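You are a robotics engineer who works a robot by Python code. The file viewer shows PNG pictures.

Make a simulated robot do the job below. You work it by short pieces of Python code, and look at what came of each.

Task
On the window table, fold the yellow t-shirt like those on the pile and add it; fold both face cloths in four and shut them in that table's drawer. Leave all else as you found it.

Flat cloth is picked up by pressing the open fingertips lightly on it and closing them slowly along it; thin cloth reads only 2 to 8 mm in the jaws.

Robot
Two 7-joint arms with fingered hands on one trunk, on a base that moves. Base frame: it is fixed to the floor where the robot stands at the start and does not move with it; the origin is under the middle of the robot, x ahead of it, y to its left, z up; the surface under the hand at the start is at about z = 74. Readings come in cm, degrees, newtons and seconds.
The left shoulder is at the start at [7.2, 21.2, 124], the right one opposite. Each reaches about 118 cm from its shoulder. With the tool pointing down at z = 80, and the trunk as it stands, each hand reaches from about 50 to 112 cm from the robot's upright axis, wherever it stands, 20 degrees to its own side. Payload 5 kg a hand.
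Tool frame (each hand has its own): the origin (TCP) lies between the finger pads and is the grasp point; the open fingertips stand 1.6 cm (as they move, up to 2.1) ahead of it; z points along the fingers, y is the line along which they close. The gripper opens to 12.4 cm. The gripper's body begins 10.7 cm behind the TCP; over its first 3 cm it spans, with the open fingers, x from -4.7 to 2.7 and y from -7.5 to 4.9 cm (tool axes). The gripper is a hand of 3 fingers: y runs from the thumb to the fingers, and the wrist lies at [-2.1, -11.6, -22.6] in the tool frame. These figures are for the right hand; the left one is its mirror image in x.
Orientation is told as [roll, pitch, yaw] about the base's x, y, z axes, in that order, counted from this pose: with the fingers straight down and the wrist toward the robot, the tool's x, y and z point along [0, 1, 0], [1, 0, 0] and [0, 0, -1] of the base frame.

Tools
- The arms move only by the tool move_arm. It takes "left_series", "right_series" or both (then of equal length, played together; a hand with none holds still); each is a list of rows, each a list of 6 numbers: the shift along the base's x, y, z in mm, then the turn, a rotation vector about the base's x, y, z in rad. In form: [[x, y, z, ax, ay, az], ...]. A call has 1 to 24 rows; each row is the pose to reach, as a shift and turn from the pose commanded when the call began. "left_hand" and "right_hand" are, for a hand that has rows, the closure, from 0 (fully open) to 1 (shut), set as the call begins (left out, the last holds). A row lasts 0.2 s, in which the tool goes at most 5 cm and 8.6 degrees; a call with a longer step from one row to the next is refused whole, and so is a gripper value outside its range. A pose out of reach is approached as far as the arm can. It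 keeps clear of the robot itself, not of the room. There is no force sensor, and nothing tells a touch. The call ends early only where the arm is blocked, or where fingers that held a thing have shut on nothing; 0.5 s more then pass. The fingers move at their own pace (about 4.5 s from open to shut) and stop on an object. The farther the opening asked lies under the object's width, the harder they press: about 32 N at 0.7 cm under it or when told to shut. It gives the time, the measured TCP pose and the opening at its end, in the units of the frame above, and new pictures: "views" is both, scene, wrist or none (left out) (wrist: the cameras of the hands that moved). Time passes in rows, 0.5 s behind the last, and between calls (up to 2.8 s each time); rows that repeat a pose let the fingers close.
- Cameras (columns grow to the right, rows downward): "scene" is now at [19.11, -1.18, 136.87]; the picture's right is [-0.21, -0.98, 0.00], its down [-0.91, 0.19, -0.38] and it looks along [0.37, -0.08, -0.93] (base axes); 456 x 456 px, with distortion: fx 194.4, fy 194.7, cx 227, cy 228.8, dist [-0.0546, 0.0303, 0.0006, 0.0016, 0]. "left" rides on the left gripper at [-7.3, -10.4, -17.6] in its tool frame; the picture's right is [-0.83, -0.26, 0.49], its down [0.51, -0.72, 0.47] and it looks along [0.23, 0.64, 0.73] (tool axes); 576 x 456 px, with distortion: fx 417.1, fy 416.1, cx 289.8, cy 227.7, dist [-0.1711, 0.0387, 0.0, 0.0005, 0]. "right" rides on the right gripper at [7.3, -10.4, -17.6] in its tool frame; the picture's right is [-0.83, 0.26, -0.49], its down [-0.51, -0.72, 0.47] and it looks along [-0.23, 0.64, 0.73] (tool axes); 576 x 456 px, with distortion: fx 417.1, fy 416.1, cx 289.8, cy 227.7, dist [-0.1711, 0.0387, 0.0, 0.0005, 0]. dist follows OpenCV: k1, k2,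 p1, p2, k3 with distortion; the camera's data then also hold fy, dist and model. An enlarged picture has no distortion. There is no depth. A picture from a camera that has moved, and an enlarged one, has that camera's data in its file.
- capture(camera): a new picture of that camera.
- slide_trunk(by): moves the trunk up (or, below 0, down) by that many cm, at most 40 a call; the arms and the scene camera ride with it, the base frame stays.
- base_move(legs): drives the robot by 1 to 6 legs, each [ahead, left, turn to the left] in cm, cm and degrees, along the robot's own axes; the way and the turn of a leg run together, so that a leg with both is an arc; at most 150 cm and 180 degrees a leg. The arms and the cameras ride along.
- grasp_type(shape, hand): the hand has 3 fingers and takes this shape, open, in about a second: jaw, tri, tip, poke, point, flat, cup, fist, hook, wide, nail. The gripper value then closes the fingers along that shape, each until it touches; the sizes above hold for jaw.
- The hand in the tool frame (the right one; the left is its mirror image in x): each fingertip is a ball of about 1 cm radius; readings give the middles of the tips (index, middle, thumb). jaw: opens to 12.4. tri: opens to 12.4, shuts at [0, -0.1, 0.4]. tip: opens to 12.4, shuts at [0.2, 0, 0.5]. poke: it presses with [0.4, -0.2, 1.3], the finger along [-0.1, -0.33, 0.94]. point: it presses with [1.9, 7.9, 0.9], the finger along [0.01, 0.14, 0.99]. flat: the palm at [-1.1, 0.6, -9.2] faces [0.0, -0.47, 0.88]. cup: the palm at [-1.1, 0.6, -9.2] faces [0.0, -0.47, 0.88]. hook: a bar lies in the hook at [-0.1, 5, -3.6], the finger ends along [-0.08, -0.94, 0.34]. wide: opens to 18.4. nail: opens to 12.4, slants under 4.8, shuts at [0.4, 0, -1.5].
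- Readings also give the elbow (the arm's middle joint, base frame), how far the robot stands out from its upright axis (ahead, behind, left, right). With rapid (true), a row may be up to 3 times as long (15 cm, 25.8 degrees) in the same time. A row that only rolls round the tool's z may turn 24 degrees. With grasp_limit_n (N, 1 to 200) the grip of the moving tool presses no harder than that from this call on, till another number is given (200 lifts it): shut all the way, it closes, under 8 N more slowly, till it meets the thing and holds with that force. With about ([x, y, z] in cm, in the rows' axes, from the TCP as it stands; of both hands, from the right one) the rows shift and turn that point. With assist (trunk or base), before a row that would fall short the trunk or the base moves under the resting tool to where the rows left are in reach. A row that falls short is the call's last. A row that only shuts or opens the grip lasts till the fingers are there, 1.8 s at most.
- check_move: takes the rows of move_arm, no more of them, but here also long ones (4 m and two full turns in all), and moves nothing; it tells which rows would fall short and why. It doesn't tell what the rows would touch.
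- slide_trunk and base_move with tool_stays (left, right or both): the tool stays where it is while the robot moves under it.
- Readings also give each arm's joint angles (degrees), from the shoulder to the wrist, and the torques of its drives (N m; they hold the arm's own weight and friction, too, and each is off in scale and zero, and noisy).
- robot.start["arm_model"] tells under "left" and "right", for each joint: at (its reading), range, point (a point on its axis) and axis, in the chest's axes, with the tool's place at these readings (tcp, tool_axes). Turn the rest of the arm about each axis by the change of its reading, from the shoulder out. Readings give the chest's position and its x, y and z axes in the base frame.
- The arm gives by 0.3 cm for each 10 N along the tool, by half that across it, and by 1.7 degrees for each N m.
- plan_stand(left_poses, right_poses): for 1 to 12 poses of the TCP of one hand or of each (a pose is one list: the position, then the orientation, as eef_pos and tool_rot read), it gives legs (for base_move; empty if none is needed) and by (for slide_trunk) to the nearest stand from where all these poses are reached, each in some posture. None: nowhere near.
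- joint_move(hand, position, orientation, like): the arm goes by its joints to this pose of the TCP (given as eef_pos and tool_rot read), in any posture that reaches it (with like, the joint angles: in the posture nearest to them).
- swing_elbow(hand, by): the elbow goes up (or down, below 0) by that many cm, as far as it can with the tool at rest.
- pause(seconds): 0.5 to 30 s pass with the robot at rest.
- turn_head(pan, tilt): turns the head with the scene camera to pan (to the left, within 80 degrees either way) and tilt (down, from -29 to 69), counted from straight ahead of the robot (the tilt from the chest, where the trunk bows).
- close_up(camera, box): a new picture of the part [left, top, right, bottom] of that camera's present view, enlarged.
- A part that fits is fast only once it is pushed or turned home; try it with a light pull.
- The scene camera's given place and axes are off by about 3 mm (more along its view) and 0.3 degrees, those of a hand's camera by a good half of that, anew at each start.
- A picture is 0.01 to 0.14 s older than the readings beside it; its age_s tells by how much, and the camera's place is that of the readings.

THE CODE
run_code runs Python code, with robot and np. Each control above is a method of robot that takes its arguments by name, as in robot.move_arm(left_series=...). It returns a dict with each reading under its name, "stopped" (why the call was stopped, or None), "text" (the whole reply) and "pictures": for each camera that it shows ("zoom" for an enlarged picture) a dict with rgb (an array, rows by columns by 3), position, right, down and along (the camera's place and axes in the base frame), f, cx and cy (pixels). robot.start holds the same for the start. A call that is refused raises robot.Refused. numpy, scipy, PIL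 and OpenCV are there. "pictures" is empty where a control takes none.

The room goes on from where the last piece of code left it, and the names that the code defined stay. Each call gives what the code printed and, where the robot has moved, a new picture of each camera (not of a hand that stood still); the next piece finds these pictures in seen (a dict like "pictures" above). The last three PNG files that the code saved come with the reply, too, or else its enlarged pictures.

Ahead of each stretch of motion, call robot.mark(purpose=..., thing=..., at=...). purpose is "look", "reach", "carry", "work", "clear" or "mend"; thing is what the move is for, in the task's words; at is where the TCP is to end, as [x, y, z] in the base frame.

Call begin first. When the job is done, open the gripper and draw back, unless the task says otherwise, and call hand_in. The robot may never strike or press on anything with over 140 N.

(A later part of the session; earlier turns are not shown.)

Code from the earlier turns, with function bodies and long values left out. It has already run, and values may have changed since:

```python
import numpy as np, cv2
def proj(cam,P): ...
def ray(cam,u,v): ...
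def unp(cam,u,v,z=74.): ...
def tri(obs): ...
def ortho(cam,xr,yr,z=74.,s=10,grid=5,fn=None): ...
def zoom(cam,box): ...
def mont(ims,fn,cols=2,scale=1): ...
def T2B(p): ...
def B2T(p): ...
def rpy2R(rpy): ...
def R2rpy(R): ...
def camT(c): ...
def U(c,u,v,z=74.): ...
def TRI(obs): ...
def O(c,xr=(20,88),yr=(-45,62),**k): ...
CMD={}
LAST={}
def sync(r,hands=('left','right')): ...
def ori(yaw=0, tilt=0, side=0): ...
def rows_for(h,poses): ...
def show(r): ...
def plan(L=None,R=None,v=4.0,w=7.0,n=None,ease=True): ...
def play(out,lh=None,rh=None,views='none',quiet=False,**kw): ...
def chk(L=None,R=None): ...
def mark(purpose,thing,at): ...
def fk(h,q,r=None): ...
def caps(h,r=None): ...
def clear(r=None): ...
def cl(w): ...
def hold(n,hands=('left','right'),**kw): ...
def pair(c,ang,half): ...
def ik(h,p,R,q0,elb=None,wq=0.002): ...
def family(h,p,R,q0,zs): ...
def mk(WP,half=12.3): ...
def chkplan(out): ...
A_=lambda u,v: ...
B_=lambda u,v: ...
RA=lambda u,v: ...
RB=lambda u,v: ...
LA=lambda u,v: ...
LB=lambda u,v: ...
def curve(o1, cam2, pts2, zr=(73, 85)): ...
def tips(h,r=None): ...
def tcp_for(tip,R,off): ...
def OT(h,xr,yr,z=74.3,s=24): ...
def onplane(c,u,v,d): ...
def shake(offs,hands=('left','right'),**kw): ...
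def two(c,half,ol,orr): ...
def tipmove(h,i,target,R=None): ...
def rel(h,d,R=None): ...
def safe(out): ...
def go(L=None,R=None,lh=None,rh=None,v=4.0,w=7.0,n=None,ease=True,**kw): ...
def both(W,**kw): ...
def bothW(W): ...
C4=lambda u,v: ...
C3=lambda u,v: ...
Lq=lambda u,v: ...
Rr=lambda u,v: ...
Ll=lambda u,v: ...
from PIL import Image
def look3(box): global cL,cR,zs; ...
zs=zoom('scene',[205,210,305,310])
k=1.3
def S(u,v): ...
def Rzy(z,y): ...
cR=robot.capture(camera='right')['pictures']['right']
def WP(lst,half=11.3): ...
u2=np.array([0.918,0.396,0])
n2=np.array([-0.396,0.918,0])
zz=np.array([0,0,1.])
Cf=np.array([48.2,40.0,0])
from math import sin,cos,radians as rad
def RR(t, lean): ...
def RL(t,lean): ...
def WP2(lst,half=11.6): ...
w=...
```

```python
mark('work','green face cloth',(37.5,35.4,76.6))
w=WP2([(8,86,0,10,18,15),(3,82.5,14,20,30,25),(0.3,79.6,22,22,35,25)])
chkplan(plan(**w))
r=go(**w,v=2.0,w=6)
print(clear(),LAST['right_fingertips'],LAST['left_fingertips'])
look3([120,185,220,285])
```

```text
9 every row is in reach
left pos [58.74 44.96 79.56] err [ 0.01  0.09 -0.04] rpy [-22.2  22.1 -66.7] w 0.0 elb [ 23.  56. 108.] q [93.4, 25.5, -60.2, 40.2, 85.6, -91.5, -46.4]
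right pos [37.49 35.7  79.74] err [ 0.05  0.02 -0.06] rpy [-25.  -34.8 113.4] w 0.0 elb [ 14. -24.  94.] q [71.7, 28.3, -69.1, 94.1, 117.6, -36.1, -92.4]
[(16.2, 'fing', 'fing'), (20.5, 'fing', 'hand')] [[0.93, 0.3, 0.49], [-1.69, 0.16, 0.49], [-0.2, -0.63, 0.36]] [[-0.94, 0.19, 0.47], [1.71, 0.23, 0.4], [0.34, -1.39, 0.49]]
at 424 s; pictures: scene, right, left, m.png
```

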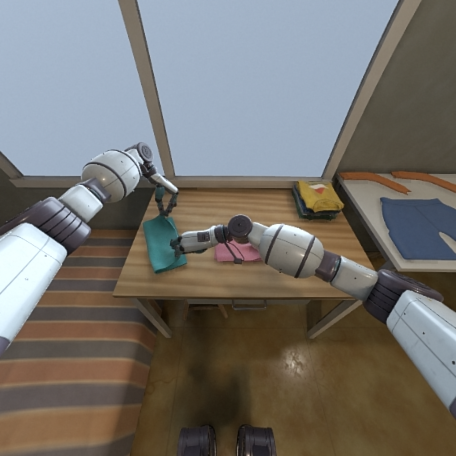

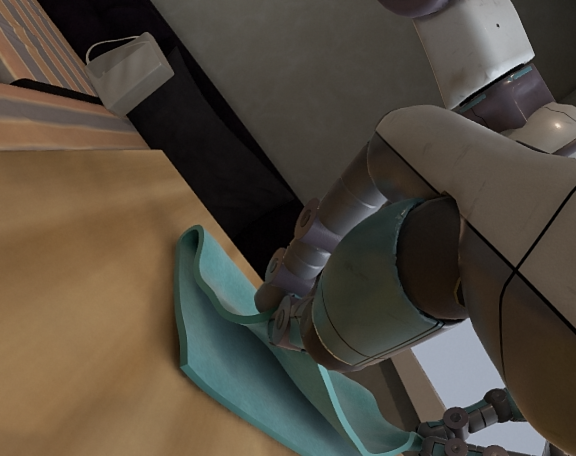

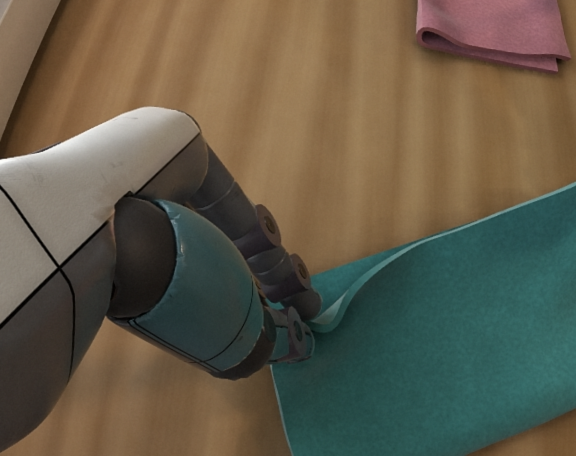

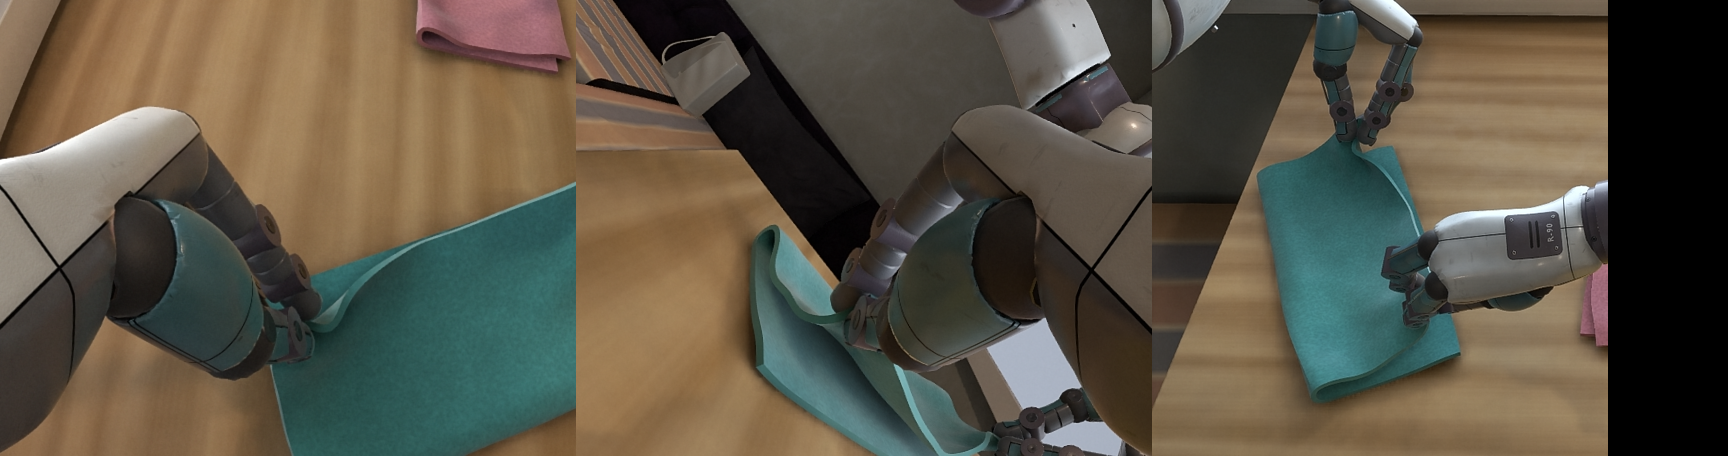

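```python
O(zs,xr=(26,66),yr=(28,60),z=74.5,s=20,fn='a.png');
print(U(cR,181,366,74.4),U(cR,196,226,75.0))
a=OT('left',(46,68),(36,58),z=74.5,s=24); Image.fromarray(a).save('b.png')
```

```text
[35.72 33.53 74.4 ] [30.9  48.89 75.  ]
at 424 s; pictures: a.png, b.png
```

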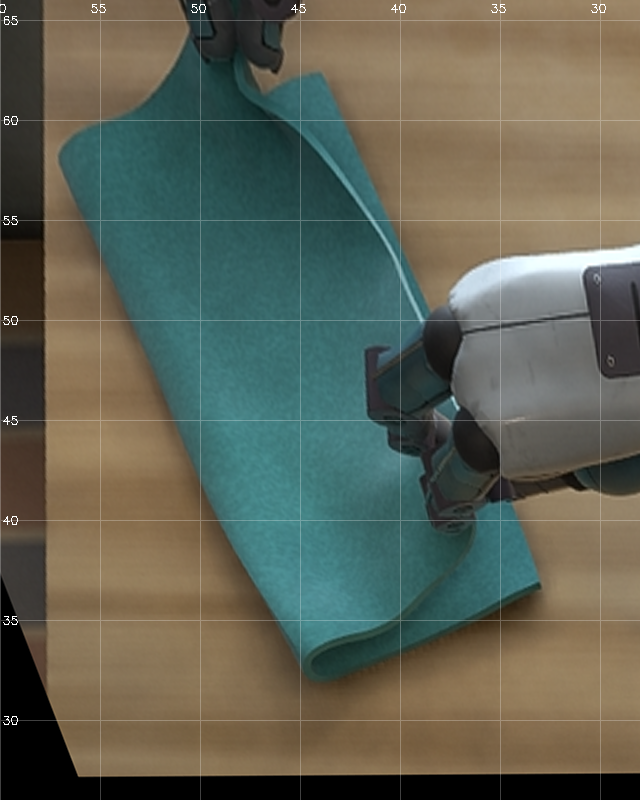

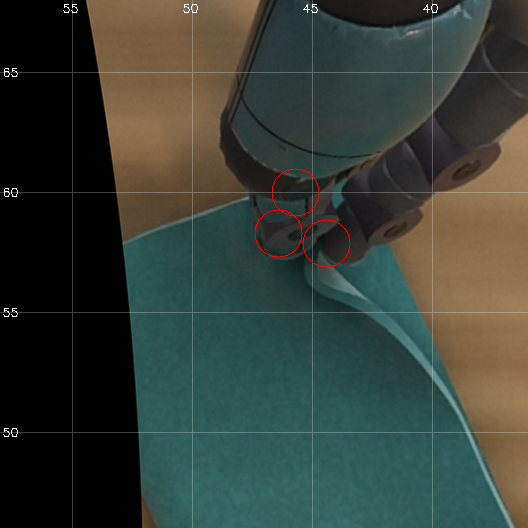

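```python
w=WP2([(0.2,76.6,25,22,38,25)],half=11.7)
chkplan(plan(**w))
r=go(**w,v=1.2,w=6)
print(tips('left'),tips('right'))
look3([120,185,220,285])
```

```text
3 every row is in reach
left pos [58.88 44.88 76.58] err [ 0.01  0.06 -0.02] rpy [-22.1  24.9 -66.6] w 0.0 elb [ 24.  54. 107.] q [93.3, 22.4, -61.6, 34.4, 83.3, -90.4, -48.4]
right pos [37.38 35.56 76.75] err [-0.    0.01 -0.05] rpy [-24.9 -37.8 113.4] w 0.0 elb [ 12. -23.  91.] q [67.3, 26.8, -66.2, 90.1, 121.9, -38.5, -99.9]
[[57.97 44.34 76.43]
 [60.11 45.65 75.56]
 [58.4  46.31 76.64]] [[36.5  35.99 76.27]
 [38.99 36.18 77.19]
 [37.82 35.37 76.17]]
at 426 s; pictures: scene, right, left, m.png
```

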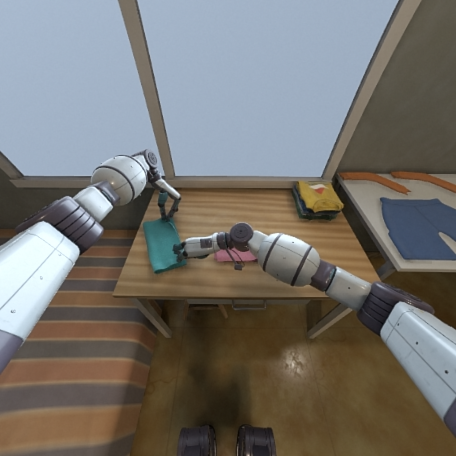

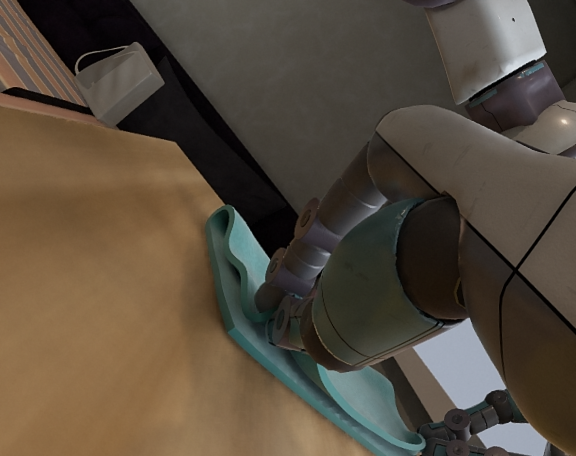

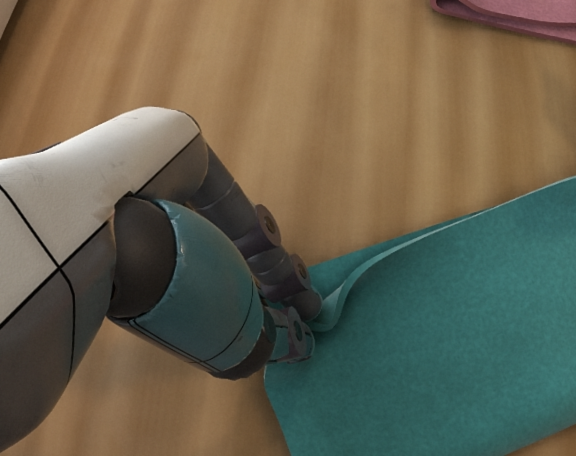

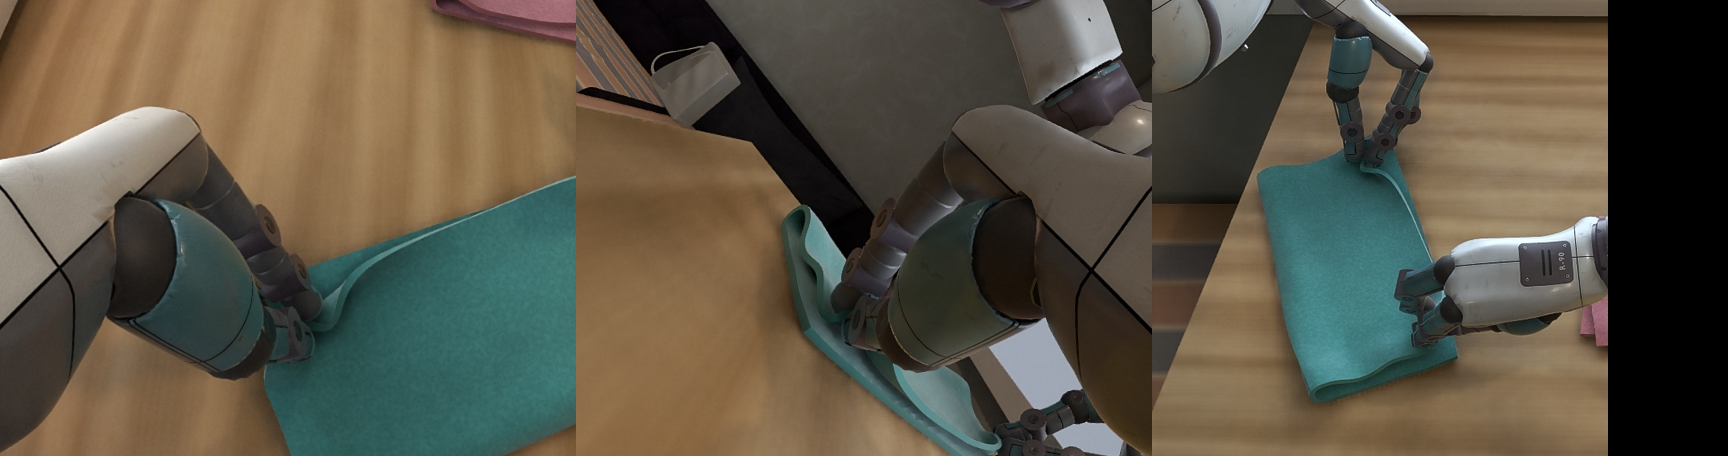

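```python
mark('clear','green face cloth',(33,27,84))
pL,RL0=CMD['left']; pR,RR0=CMD['right']
r=go(L=[(pL+[0,0,0.7],None)],R=[(pR+[0,0,0.5],None)],n=4,lh=cl(2.6),rh=cl(2.6),quiet=True)
r=go(L=[(pL-3*n2+1.5*u2+[0,0,2],None),(pL-5*n2+2*u2+[0,0,8],RL(10,10))],R=[(pR-3*n2-1.5*u2+[0,0,2],None),(pR-6*n2-2*u2+[0,0,8],RR(20,15))],v=2.0)
look3([120,185,220,285])
O(zs,xr=(26,66),yr=(28,60),z=74.7,s=20,fn='a.png');
```

```text
left pos [62.74 41.03 84.53] err [ 0.06  0.02 -0.07] rpy [ -9.9  10.1 -66.5] w 2.81 elb [ 22.  59. 108.] q [92.4, 29.6, -56.4, 53.0, 86.9, -81.8, -47.7]
right pos [37.97 29.22 84.69] err [ 0.05 -0.03 -0.11] rpy [-15.1 -19.9 113.5] w 2.66 elb [ 19. -27. 104.] q [87.7, 33.5, -78.0, 99.0, 109.8, -45.4, -71.9]
at 429 s; pictures: scene, right, left, m.png, a.png
```

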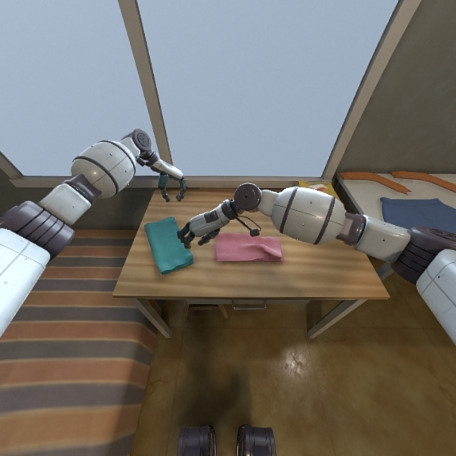

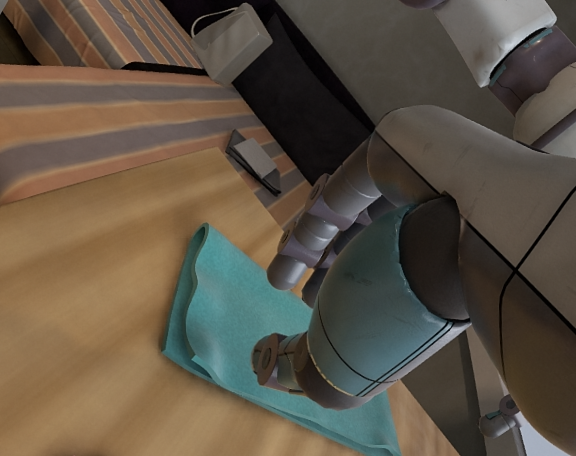

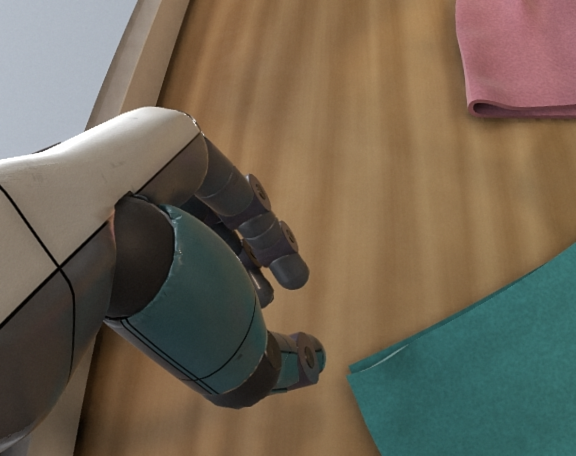

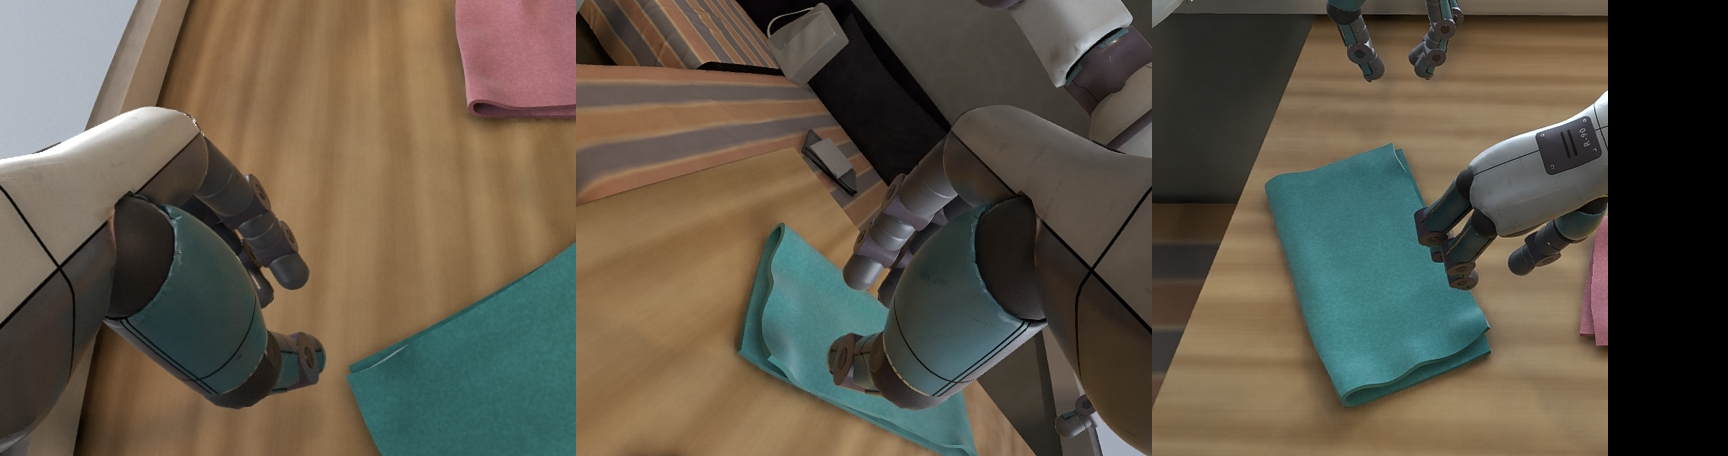

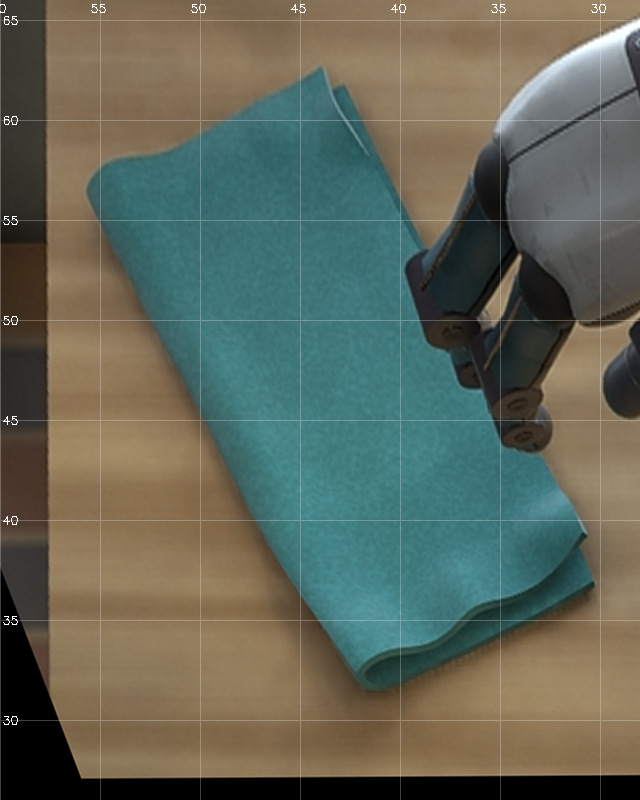

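```python
sc=robot.capture(camera='scene')['pictures']['scene']
for z in (0,40,50): print(z,U(sc,152,400,z),U(sc,145,450,z),U(sc,160,340,z))
zd=zoom('scene',[175,270,295,390])
print('feet',U(sc,197,427,15),U(sc,256,427,15))
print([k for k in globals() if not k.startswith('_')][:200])
print(LAST['stands out'],LAST['robot x, y, heading'],LAST['chest position'])
```

```text
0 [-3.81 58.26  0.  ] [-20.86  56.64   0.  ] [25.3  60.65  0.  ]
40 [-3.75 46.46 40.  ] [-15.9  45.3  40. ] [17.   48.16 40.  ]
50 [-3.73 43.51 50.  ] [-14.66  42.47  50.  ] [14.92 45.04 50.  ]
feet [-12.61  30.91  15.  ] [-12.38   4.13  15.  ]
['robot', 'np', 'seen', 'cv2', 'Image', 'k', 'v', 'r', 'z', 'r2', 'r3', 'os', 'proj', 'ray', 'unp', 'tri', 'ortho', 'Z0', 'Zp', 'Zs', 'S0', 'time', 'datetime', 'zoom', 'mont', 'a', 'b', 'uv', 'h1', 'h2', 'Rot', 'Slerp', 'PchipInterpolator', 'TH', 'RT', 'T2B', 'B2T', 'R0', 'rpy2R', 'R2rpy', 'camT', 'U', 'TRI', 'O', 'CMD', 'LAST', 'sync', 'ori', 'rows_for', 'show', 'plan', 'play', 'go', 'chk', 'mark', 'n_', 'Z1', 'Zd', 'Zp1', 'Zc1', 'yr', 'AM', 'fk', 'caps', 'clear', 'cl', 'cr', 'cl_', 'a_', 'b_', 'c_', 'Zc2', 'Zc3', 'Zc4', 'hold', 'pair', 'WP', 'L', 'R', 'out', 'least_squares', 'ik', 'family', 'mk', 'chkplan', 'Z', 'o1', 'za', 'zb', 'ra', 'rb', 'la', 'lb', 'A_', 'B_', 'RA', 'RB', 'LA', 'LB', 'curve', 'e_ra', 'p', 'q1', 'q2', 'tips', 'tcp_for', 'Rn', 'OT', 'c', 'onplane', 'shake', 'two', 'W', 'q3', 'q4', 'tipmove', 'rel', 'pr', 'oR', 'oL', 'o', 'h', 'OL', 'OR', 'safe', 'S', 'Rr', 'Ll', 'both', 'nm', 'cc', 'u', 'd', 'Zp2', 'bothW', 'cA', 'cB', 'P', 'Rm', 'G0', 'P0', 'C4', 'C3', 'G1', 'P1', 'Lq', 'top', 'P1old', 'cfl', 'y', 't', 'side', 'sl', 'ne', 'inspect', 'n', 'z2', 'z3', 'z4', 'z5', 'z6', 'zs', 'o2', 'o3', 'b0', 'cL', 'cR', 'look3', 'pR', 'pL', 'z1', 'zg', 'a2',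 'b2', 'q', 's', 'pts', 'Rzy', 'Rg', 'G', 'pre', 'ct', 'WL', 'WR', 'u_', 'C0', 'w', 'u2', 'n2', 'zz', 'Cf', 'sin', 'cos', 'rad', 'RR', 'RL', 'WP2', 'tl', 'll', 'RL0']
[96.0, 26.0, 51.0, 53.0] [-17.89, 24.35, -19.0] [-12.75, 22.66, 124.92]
at 429 s; pictures: 704_zoom.png
```

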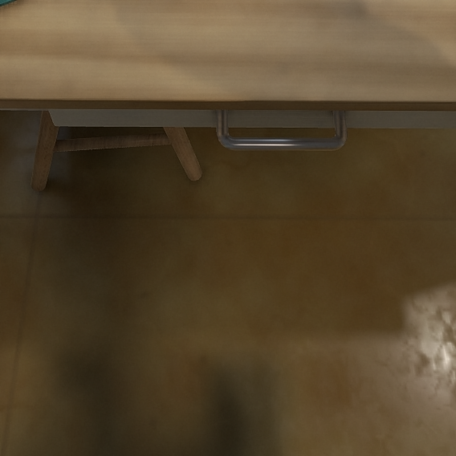

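```python
import re
def vchk(h,poses,dd,dl=0):
    P=[(np.array(p,float)+[dd,dl,0],R_) for p,R_ in poses]
    r=chk(P,None) if h=='left' else chk(None,P)
import io,contextlib
for dd in (15,20,25):
    print('=== back',dd)
    for nm,h,ps in [('handle','right',[((15,9,76),ori(15,45)),((21.8,9,67),ori(10,55)),((5,9,67),ori(10,55)),((-6,9,67),ori(10,55))]),
                    ('pinkR','right',[((44,9,76),ori(90)),((44,9,92),ori(90)),((10,-8,80),ori(90)),((10,6,66),ori(90))]),
                    ('greenL','left',[((47,42.5,76),ori(26)),((47,42.5,92),ori(26)),((10,26,80),ori(-90)),((10,12,66),ori(-90))])]:
        f=io.StringIO()
        with contextlib.redirect_stdout(f): vchk(h,ps,dd)
        print(nm,f.getvalue().split('\n')[0][:300])
```

```text
=== back 15
handle every row is in reach
pinkR every row is in reach
greenL every row is in reach
=== back 20
handle every row is in reach
pinkR every row is in reach
greenL left hand would fall short: row 4 (row 4: the arm would meet the other arm; short by 14.5 cm and 0.0 degrees; another posture of the arm reaches the last pose; with assist the robot looks for a place from which the rows are in reach)
=== back 25
handle every row is in reach
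pinkR every row is in reach
greenL left hand would fall short: row 4 (row 4: the arm would meet the other arm; short by 16.7 cm and 0.0 degrees; the last pose is in reach with the trunk moved by 5.0 cm; with assist the robot looks for a place from which the rows are in reach)
at 429 s; pictures: scene
```

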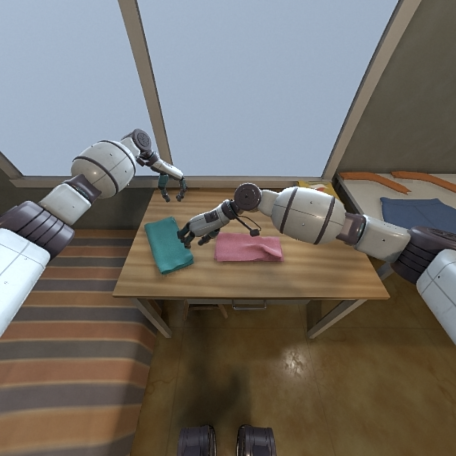

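```python
mark('reach','drawer',(20,29,84.7))
r=robot.base_move(legs=[[-18,0,0]])
sync(r); show(r)
print(r['stopped'],r['robot x, y, heading'],B2T(np.array(list(r['robot x, y, heading'][:2])+[0])))
zd=zoom('scene',[200,235,280,295])
```

```text
left pos [44.83 40.98 84.47] err [0. 0. 0.] rpy [-10.   10.2 -66.5] w 2.81 elb [  4.  59. 108.] q [92.4, 29.5, -56.4, 52.9, 86.9, -81.9, -47.8]
right pos [20.08 29.13 84.66] err [0. 0. 0.] rpy [-15.  -20.  113.3] w 2.66 elb [  1. -27. 104.] q [87.6, 33.5, -78.0, 99.0, 109.9, -45.4, -71.9]
None [-34.62, 30.22, -19.2] [-42.75  16.86   0.  ]
at 431 s; pictures: scene, right, left, 716_zoom.png
```

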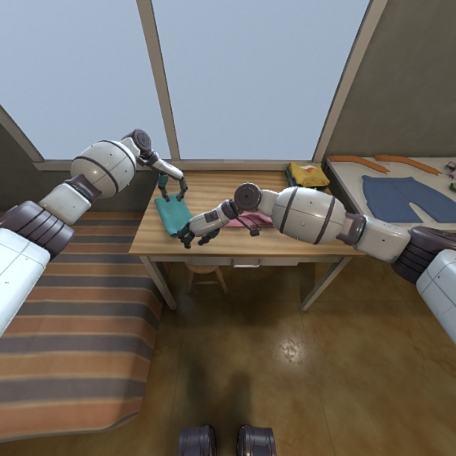

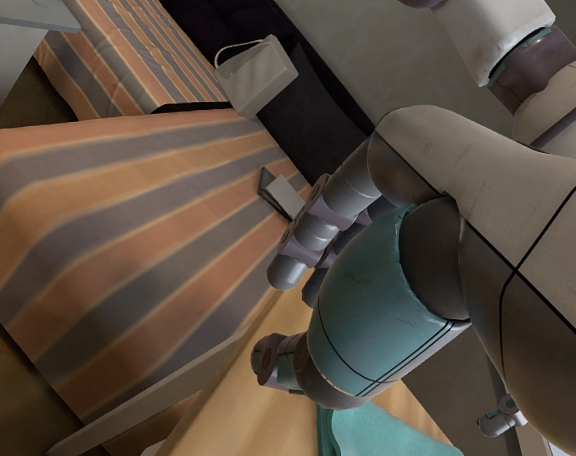

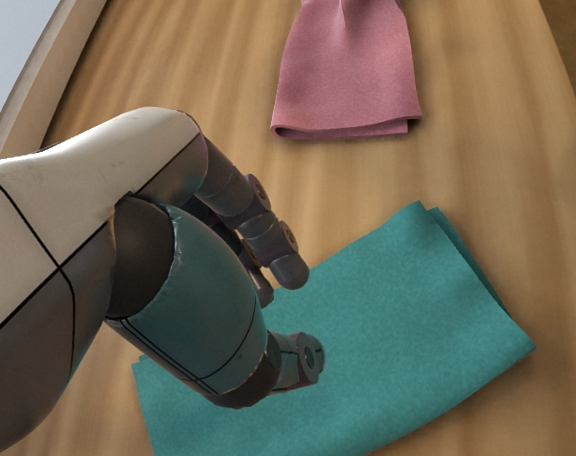

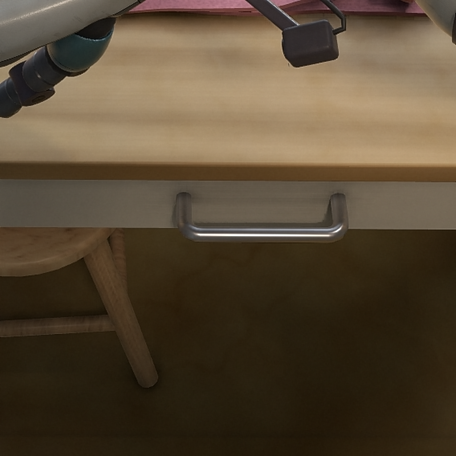

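```python
for z in (66,67,68): print(z,U(zd,262,233,z),U(zd,186,228,z),U(zd,338,228,z),'| root',U(zd,184,200,z),U(zd,338,200,z))
print('edge top',U(zd,260,163,74),' edge bottom',onplane(zd,260,181,23.0))
print('front bottom',onplane(zd,100,228,26.0))
W=[((13,17,82),ori(65,35)),((15.0,8.8,70.5),ori(3,58))]
chkplan(plan(R=W))
```

```text
66 [22.79  9.1  66.  ] [23.19 14.9  66.  ] [23.27  3.25 66.  ] | root [25.71 15.03 66.  ] [25.79  2.98 66.  ]
67 [22.19  9.21 67.  ] [22.58 14.93 67.  ] [22.66  3.44 67.  ] | root [25.07 15.05 67.  ] [25.15  3.18 67.  ]
68 [21.58  9.32 68.  ] [21.97 14.96 68.  ] [22.05  3.63 68.  ] | root [24.43 15.08 68.  ] [24.5   3.37 68.  ]
edge top [23.7   9.78 74.  ]  edge bottom [23.    9.73 72.76]
front bottom [26.   21.78 61.33]
18 every row is in reach
at 431 s; pictures: scene
```

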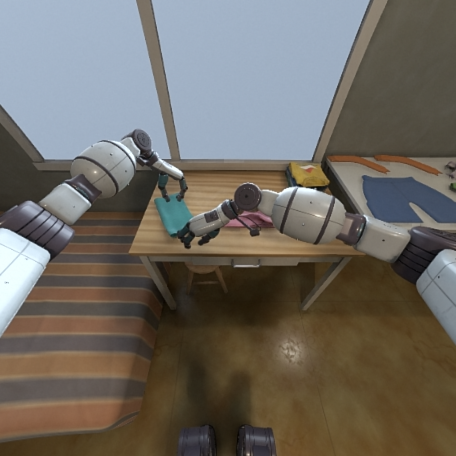

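```python
mark('reach','drawer',(21.8,8.8,67))
r=go(R=W,v=3.5,w=8,rh=cl(4.0))
cR=robot.capture(camera='right')['pictures']['right']
zd2=zoom('scene',[200,235,280,295])
mont([cR['rgb'],zd2['rgb']],'m.png',scale=1.3)
```

```text
left pos [44.75 40.94 84.54] err [-0.08 -0.04  0.07] rpy [-10.   10.1 -66.5] w 2.81 elb [  4.  59. 108.] q [92.5, 29.5, -56.4, 52.9, 86.9, -81.9, -47.7]
right pos [15.02  8.86 70.55] err [0.02 0.06 0.05] rpy [  0.3 -58.1   2.9] w 3.86 elb [-51.  -9.  79.] q [3.7, 7.3, -17.7, 110.9, 61.7, 18.5, -62.3]
at 437 s; pictures: scene, right, m.png
```

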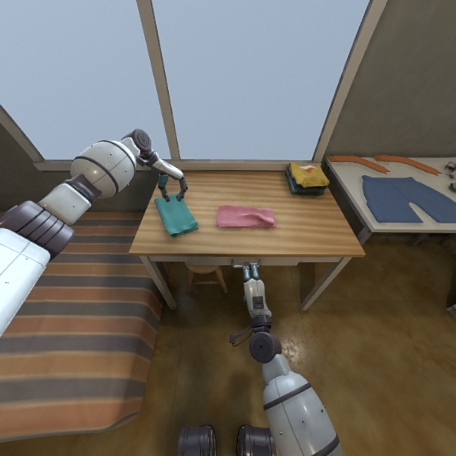

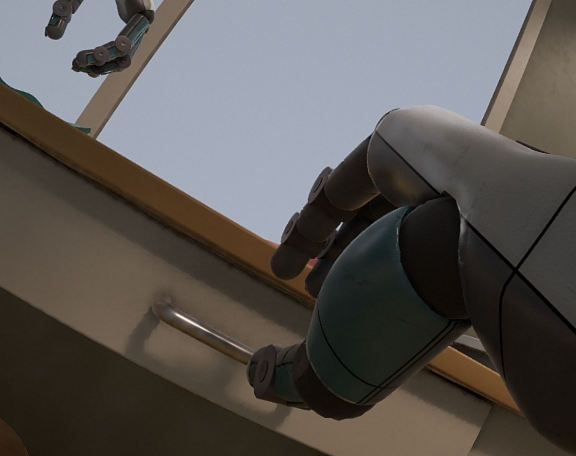

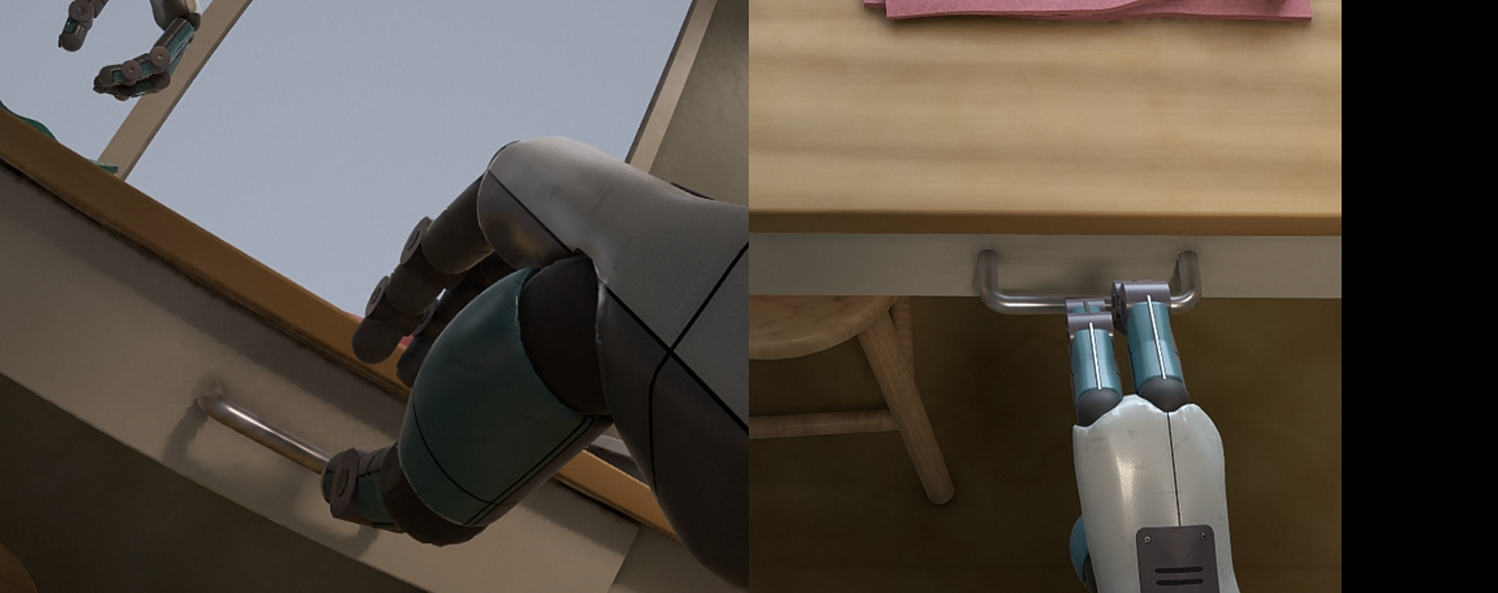

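```python
def Sd(u,v): return (zd2,(u-749)/k,v/k)
print(TRI([(cR,161,310),Sd(991,298)]))
for d in (21.5,22,22.5): print(d,onplane(cR,200,332,d),onplane(cR,240,353,d))
print(curve((cR,220,342),zd2,[((u-749)/k,303/k) for u in (1000,1020,1040,1060,1080,1100,1150)]))
print('top edge',onplane(cR,150,172,22.9),'bottom edge',onplane(cR,150,199,22.9))
print('front bottom',onplane(cR,100,341,25.5),'front top',onplane(cR,150,207,25.5),'front right',onplane(cR,492,405,25.5),onplane(cR,470,450,25.5))
print(tips('right'))
```

```text
(array([22.73, 14.75, 66.53]), array([0.14, 0.14]))
21.5 [21.5  11.74 66.66] [21.5   8.74 66.65]
22 [22.   11.68 66.58] [22.    8.63 66.56]
22.5 [22.5  11.62 66.5 ] [22.5   8.51 66.48]
(array([-17.82,  17.04,  73.  ]), np.float64(673.3))
top edge [22.9  19.94 74.19] bottom edge [22.9  18.98 72.61]
front bottom [25.5  17.32 61.97] front top [25.5  19.04 72.24] front right [ 25.5  -15.82  71.55] [ 25.5  -15.83  66.9 ]
[[16.96  9.72 72.91]
 [17.1   7.51 72.86]
 [13.61  8.75 67.74]]
at 437 s; pictures: none, as the robot has not moved
```

```python
W=[((18.8,9.3,67.7),ori(0,70)),((22.6,9.3,66.4),ori(0,70))]
chkplan(plan(R=W+[((14,9.3,66.4),ori(0,62)),((-2,9.3,66.4),ori(0,45))]))
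r=go(R=W,v=1.8,rh=cl(2.8))
print(tips('right'))
a=robot.capture(camera='right')['pictures']['right']['rgb']
b=zoom('scene',[225,245,270,290])['rgb']
mont([a,b],'m.png',scale=1.3)
```

```text
11 every row is in reach
left pos [44.71 40.94 84.59] err [-0.12 -0.04  0.12] rpy [ -9.9  10.1 -66.5] w 2.81 elb [  4.  59. 108.] q [92.5, 29.5, -56.4, 52.9, 86.9, -81.9, -47.7]
right pos [22.26  9.37 66.39] err [-0.34  0.07 -0.01] rpy [ -0.1 -70.6   0. ] w 2.73 elb [-40. -13.  77.] q [18.4, 12.6, -28.8, 89.8, 50.3, 42.7, -44.5]
[[23.52 10.1  68.36]
 [23.3   7.79 68.06]
 [21.68  9.37 63.93]]
at 439 s; pictures: scene, right, m.png
```

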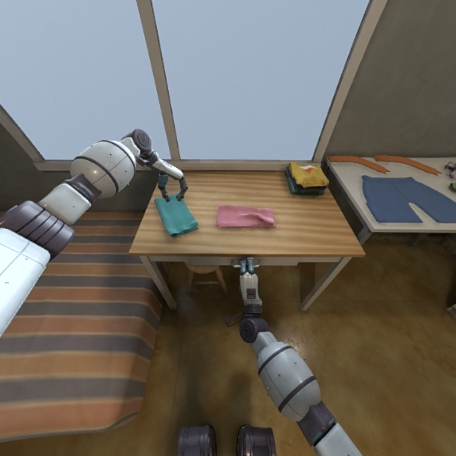

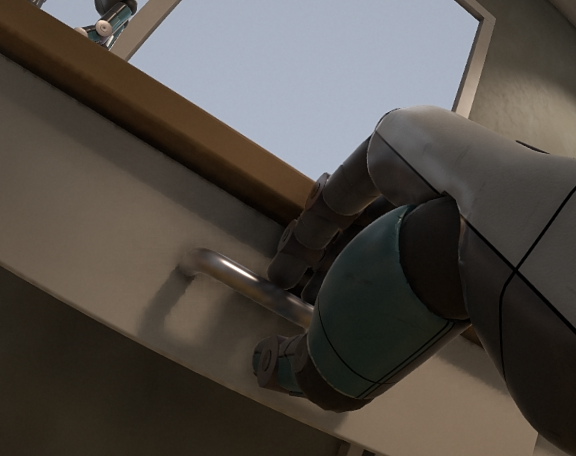

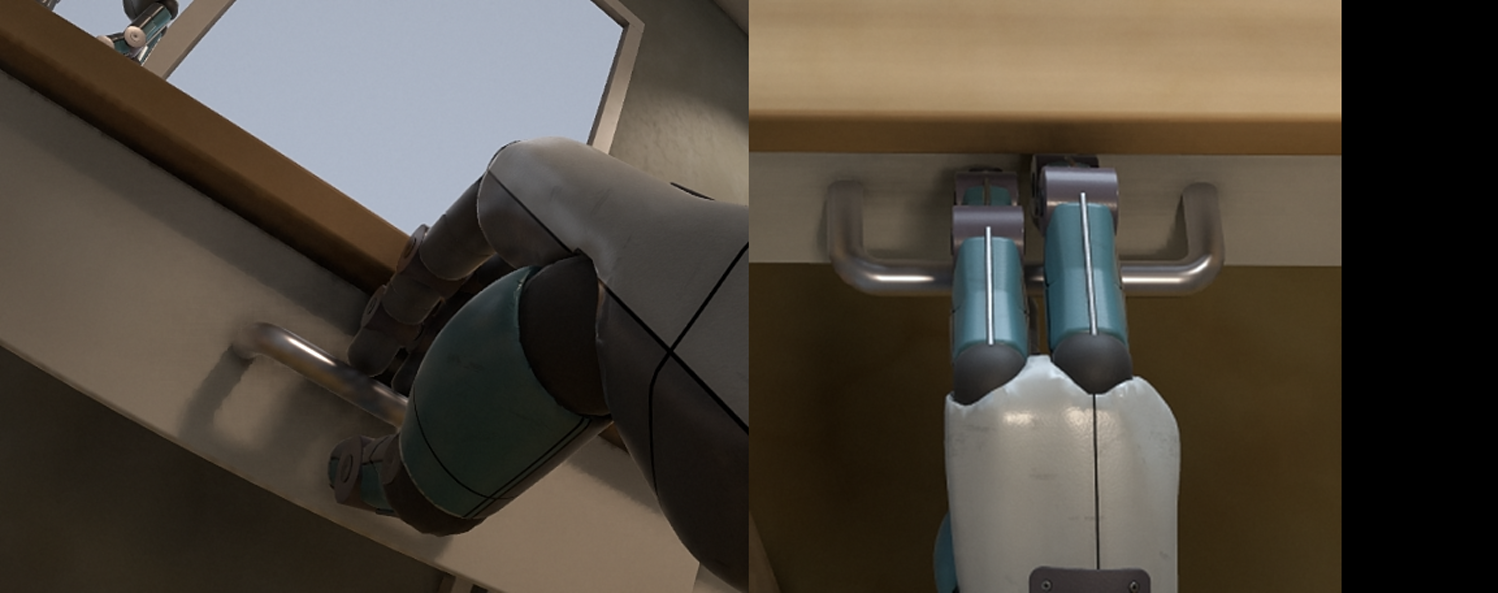

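```python
cR2=robot.capture(camera='right')['pictures']['right']
# bar as a line along l: intersect planes from the two wrist views
from scipy.optimize import brentq
f=lambda d: onplane(cR,200,332,d)[2]-onplane(cR2,250,285,d)[2]
for d in (21,21.5,22,22.5,23): print(d,onplane(cR,200,332,d),onplane(cR2,250,285,d),onplane(cR2,300,313,d))
b2=zoom('scene',[225,245,270,290])
for z in (66,66.5,67): print(U(b2,(900-749)/k,278/k,z))
print(U(b2,(990-749)/k,175/k,70))
```

```text
21 [21.   11.8  66.74] [21.   12.28 66.52] [21.    9.41 66.51]
21.5 [21.5  11.74 66.66] [21.5  12.16 66.63] [21.5   9.22 66.61]
22 [22.   11.68 66.58] [22.   12.05 66.74] [22.    9.03 66.72]
22.5 [22.5  11.62 66.5 ] [22.5  11.93 66.84] [22.5   8.83 66.83]
23 [23.   11.56 66.42] [23.   11.82 66.95] [23.    8.64 66.93]
[22.65 13.25 66.  ]
[22.35 13.27 66.5 ]
[22.05 13.3  67.  ]
[24.06 10.45 70.  ]
at 439 s; pictures: 732_zoom.png
```

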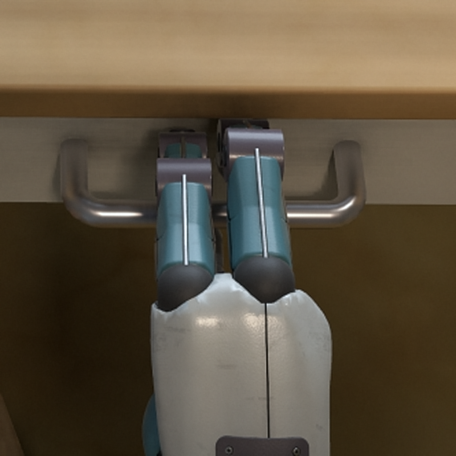

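```python
r=go(R=[((22.05,9.3,66.45),ori(0,70))],n=6,rh=1.0)
print(tips('right'),LAST['right_joint torques'])
mark('work','drawer',(10,9.3,66.45))
r=go(R=[((10,9.3,66.4),ori(0,60))],v=1.8)
print(tips('right'),LAST['right_joint torques'])
b=zoom('scene',[185,215,315,345])
```

```text
left pos [44.89 40.98 84.4 ] err [ 0.06  0.   -0.07] rpy [-10.1  10.2 -66.5] w 2.81 elb [  4.  59. 108.] q [92.5, 29.5, -56.4, 52.9, 86.9, -81.9, -47.8]
right pos [22.62  9.31 66.22] err [ 0.57  0.01 -0.23] rpy [  0.3 -69.8  -0.1] w 0.0 elb [-40. -13.  77.] q [18.4, 12.5, -28.4, 90.0, 50.8, 41.7, -44.8]
[[23.12 10.15 66.59]
 [23.    7.74 66.38]
 [22.46  9.29 65.23]] [8.12, 0.3, 1.19, 19.83, -1.74, 2.9, 0.23]
left pos [44.89 40.94 84.41] err [ 0.06 -0.04 -0.06] rpy [-10.1  10.2 -66.5] w 2.81 elb [  4.  59. 108.] q [92.4, 29.5, -56.4, 52.8, 86.9, -81.9, -47.8]
right pos [10.54  9.24 66.08] err [ 0.54 -0.06 -0.32] rpy [  0.3 -60.3  -0.3] w 0.0 elb [-53. -12.  80.] q [2.2, 11.6, -24.5, 105.4, 55.6, 33.5, -54.9]
[[11.1  10.08 66.36]
 [10.94  7.67 66.17]
 [10.22  9.22 65.13]] [-3.15, 0.35, -3.62, 21.87, -2.0, 1.92, 0.35]
at 444 s; pictures: scene, right, 737_zoom.png
```

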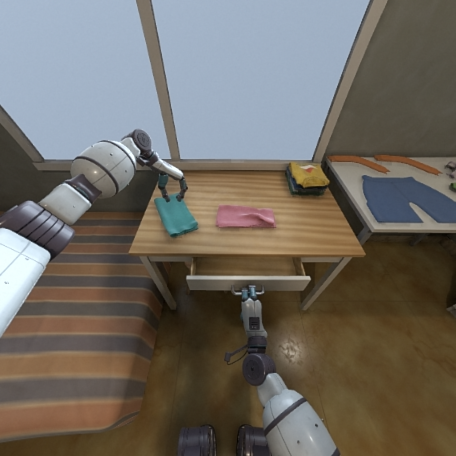

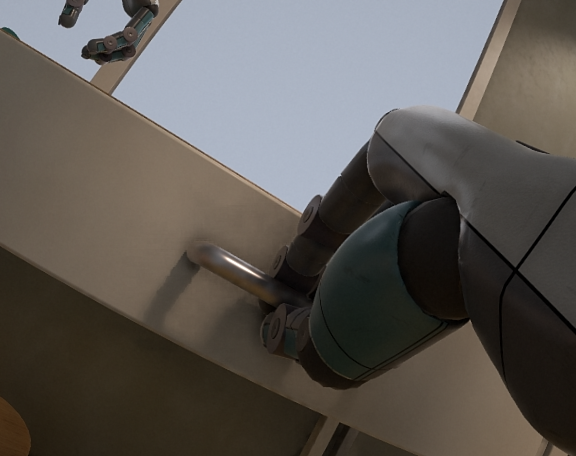

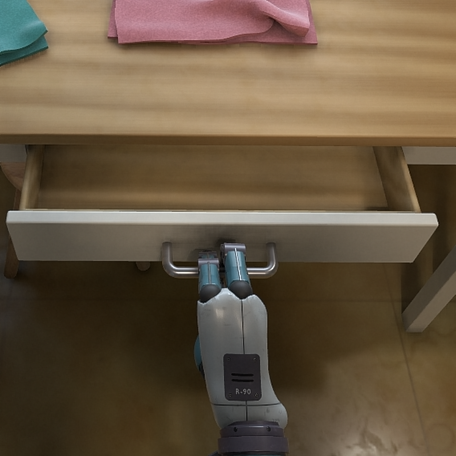

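```python
mark('work','drawer',(-2.5,9.3,66.3))
r=go(R=[((-2.5,9.3,66.25),ori(0,50))],v=1.8)
print(tips('right'),LAST['right_joint torques'])
b=zoom('scene',[175,220,325,370])
```

```text
left pos [44.87 40.96 84.42] err [ 0.04 -0.03 -0.05] rpy [-10.   10.2 -66.5] w 2.81 elb [  4.  59. 108.] q [92.5, 29.5, -56.4, 52.9, 86.9, -81.9, -47.8]
right pos [-1.96  9.22 65.85] err [ 0.54 -0.08 -0.4 ] rpy [  0.4 -50.1  -0.5] w 0.0 elb [-63. -13.  86.] q [-12.9, 12.5, -24.4, 116.7, 63.6, 30.5, -65.7]
[[-1.35 10.06 66.03]
 [-1.57  7.71 65.78]
 [-2.34  9.19 65.01]] [-12.9, -0.11, -5.5, 20.34, -1.79, 0.85, 0.36]
at 446 s; pictures: scene, right, 741_zoom.png
```

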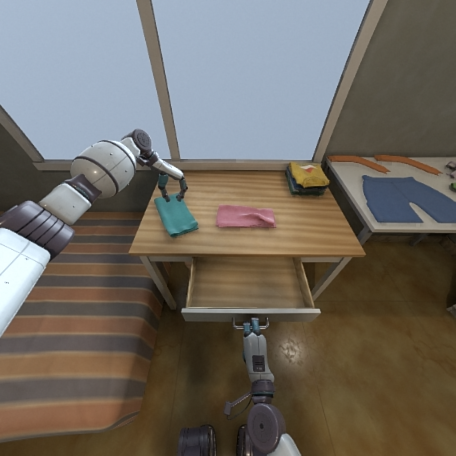

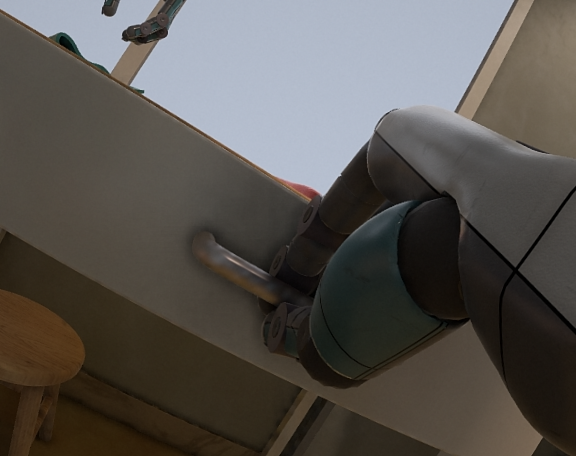

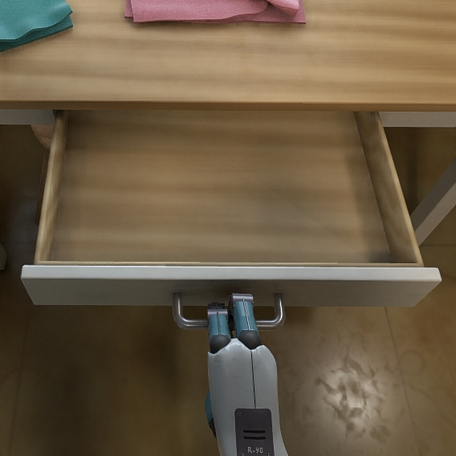

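```python
zl=zoom('scene',[180,280,220,320]); zr=zoom('scene',[285,280,325,320])
mont([zl['rgb'],zr['rgb']],'m.png',scale=1.3)
for z in (70,71,72): print('top',z,U(b,39,260,z),U(b,417,261,z))
for z in (61,62,63,64,65): print('floor',z,U(b,50,258,z),U(b,389,258,z),U(b,68,115,z),U(b,356,115,z))
print(U(b,21,277,72.2),U(b,441,280,72.2),U(b,23,265,72.2))
```

```text
top 70 [ 3.69 31.36 70.  ] [  3.86 -13.25  70.  ]
top 71 [ 3.33 31.16 71.  ] [  3.5  -12.81  71.  ]
top 72 [ 2.97 30.95 72.  ] [  3.13 -12.37  72.  ]
floor 61 [ 7.23 31.79 61.  ] [  7.52 -13.56  61.  ] [29.86 31.9  61.  ] [ 30.15 -14.16  61.  ]
floor 62 [ 6.87 31.6  62.  ] [  7.15 -13.17  62.  ] [29.2  31.71 62.  ] [ 29.49 -13.76  62.  ]
floor 63 [ 6.5  31.41 63.  ] [  6.78 -12.78  63.  ] [28.55 31.52 63.  ] [ 28.83 -13.36  63.  ]
floor 64 [ 6.13 31.22 64.  ] [  6.41 -12.39  64.  ] [27.89 31.33 64.  ] [ 28.17 -12.96  64.  ]
floor 65 [ 5.77 31.04 65.  ] [  6.04 -11.99  65.  ] [27.24 31.14 65.  ] [ 27.51 -12.57  65.  ]
[ 1.   32.65 72.2 ] [  0.98 -14.36  72.2 ] [ 2.32 32.65 72.2 ]
at 446 s; pictures: m.png
```

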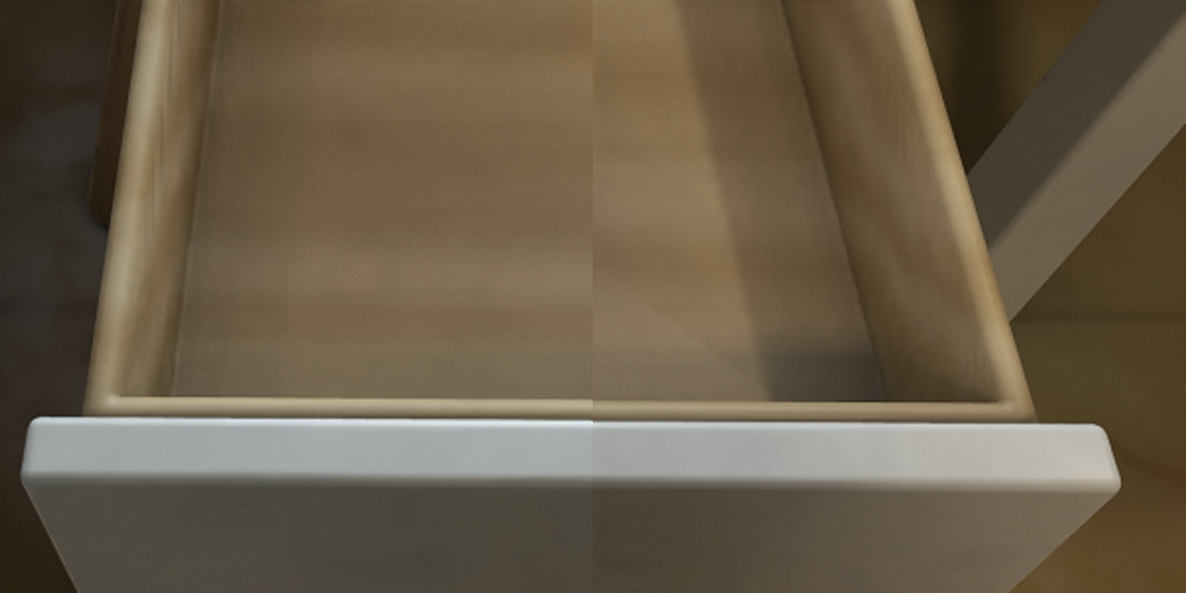

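```python
cL=robot.capture(camera='left')['pictures']['left']
zs=zoom('scene',[145,185,205,245])
a=O(cL,xr=(26,66),yr=(26,60),z=74.7,s=16,fn='a.png'); b=O(zs,xr=(26,66),yr=(26,60),z=74.7,s=16,fn='b.png')
```

```text
at 446 s; pictures: a.png, b.png
```

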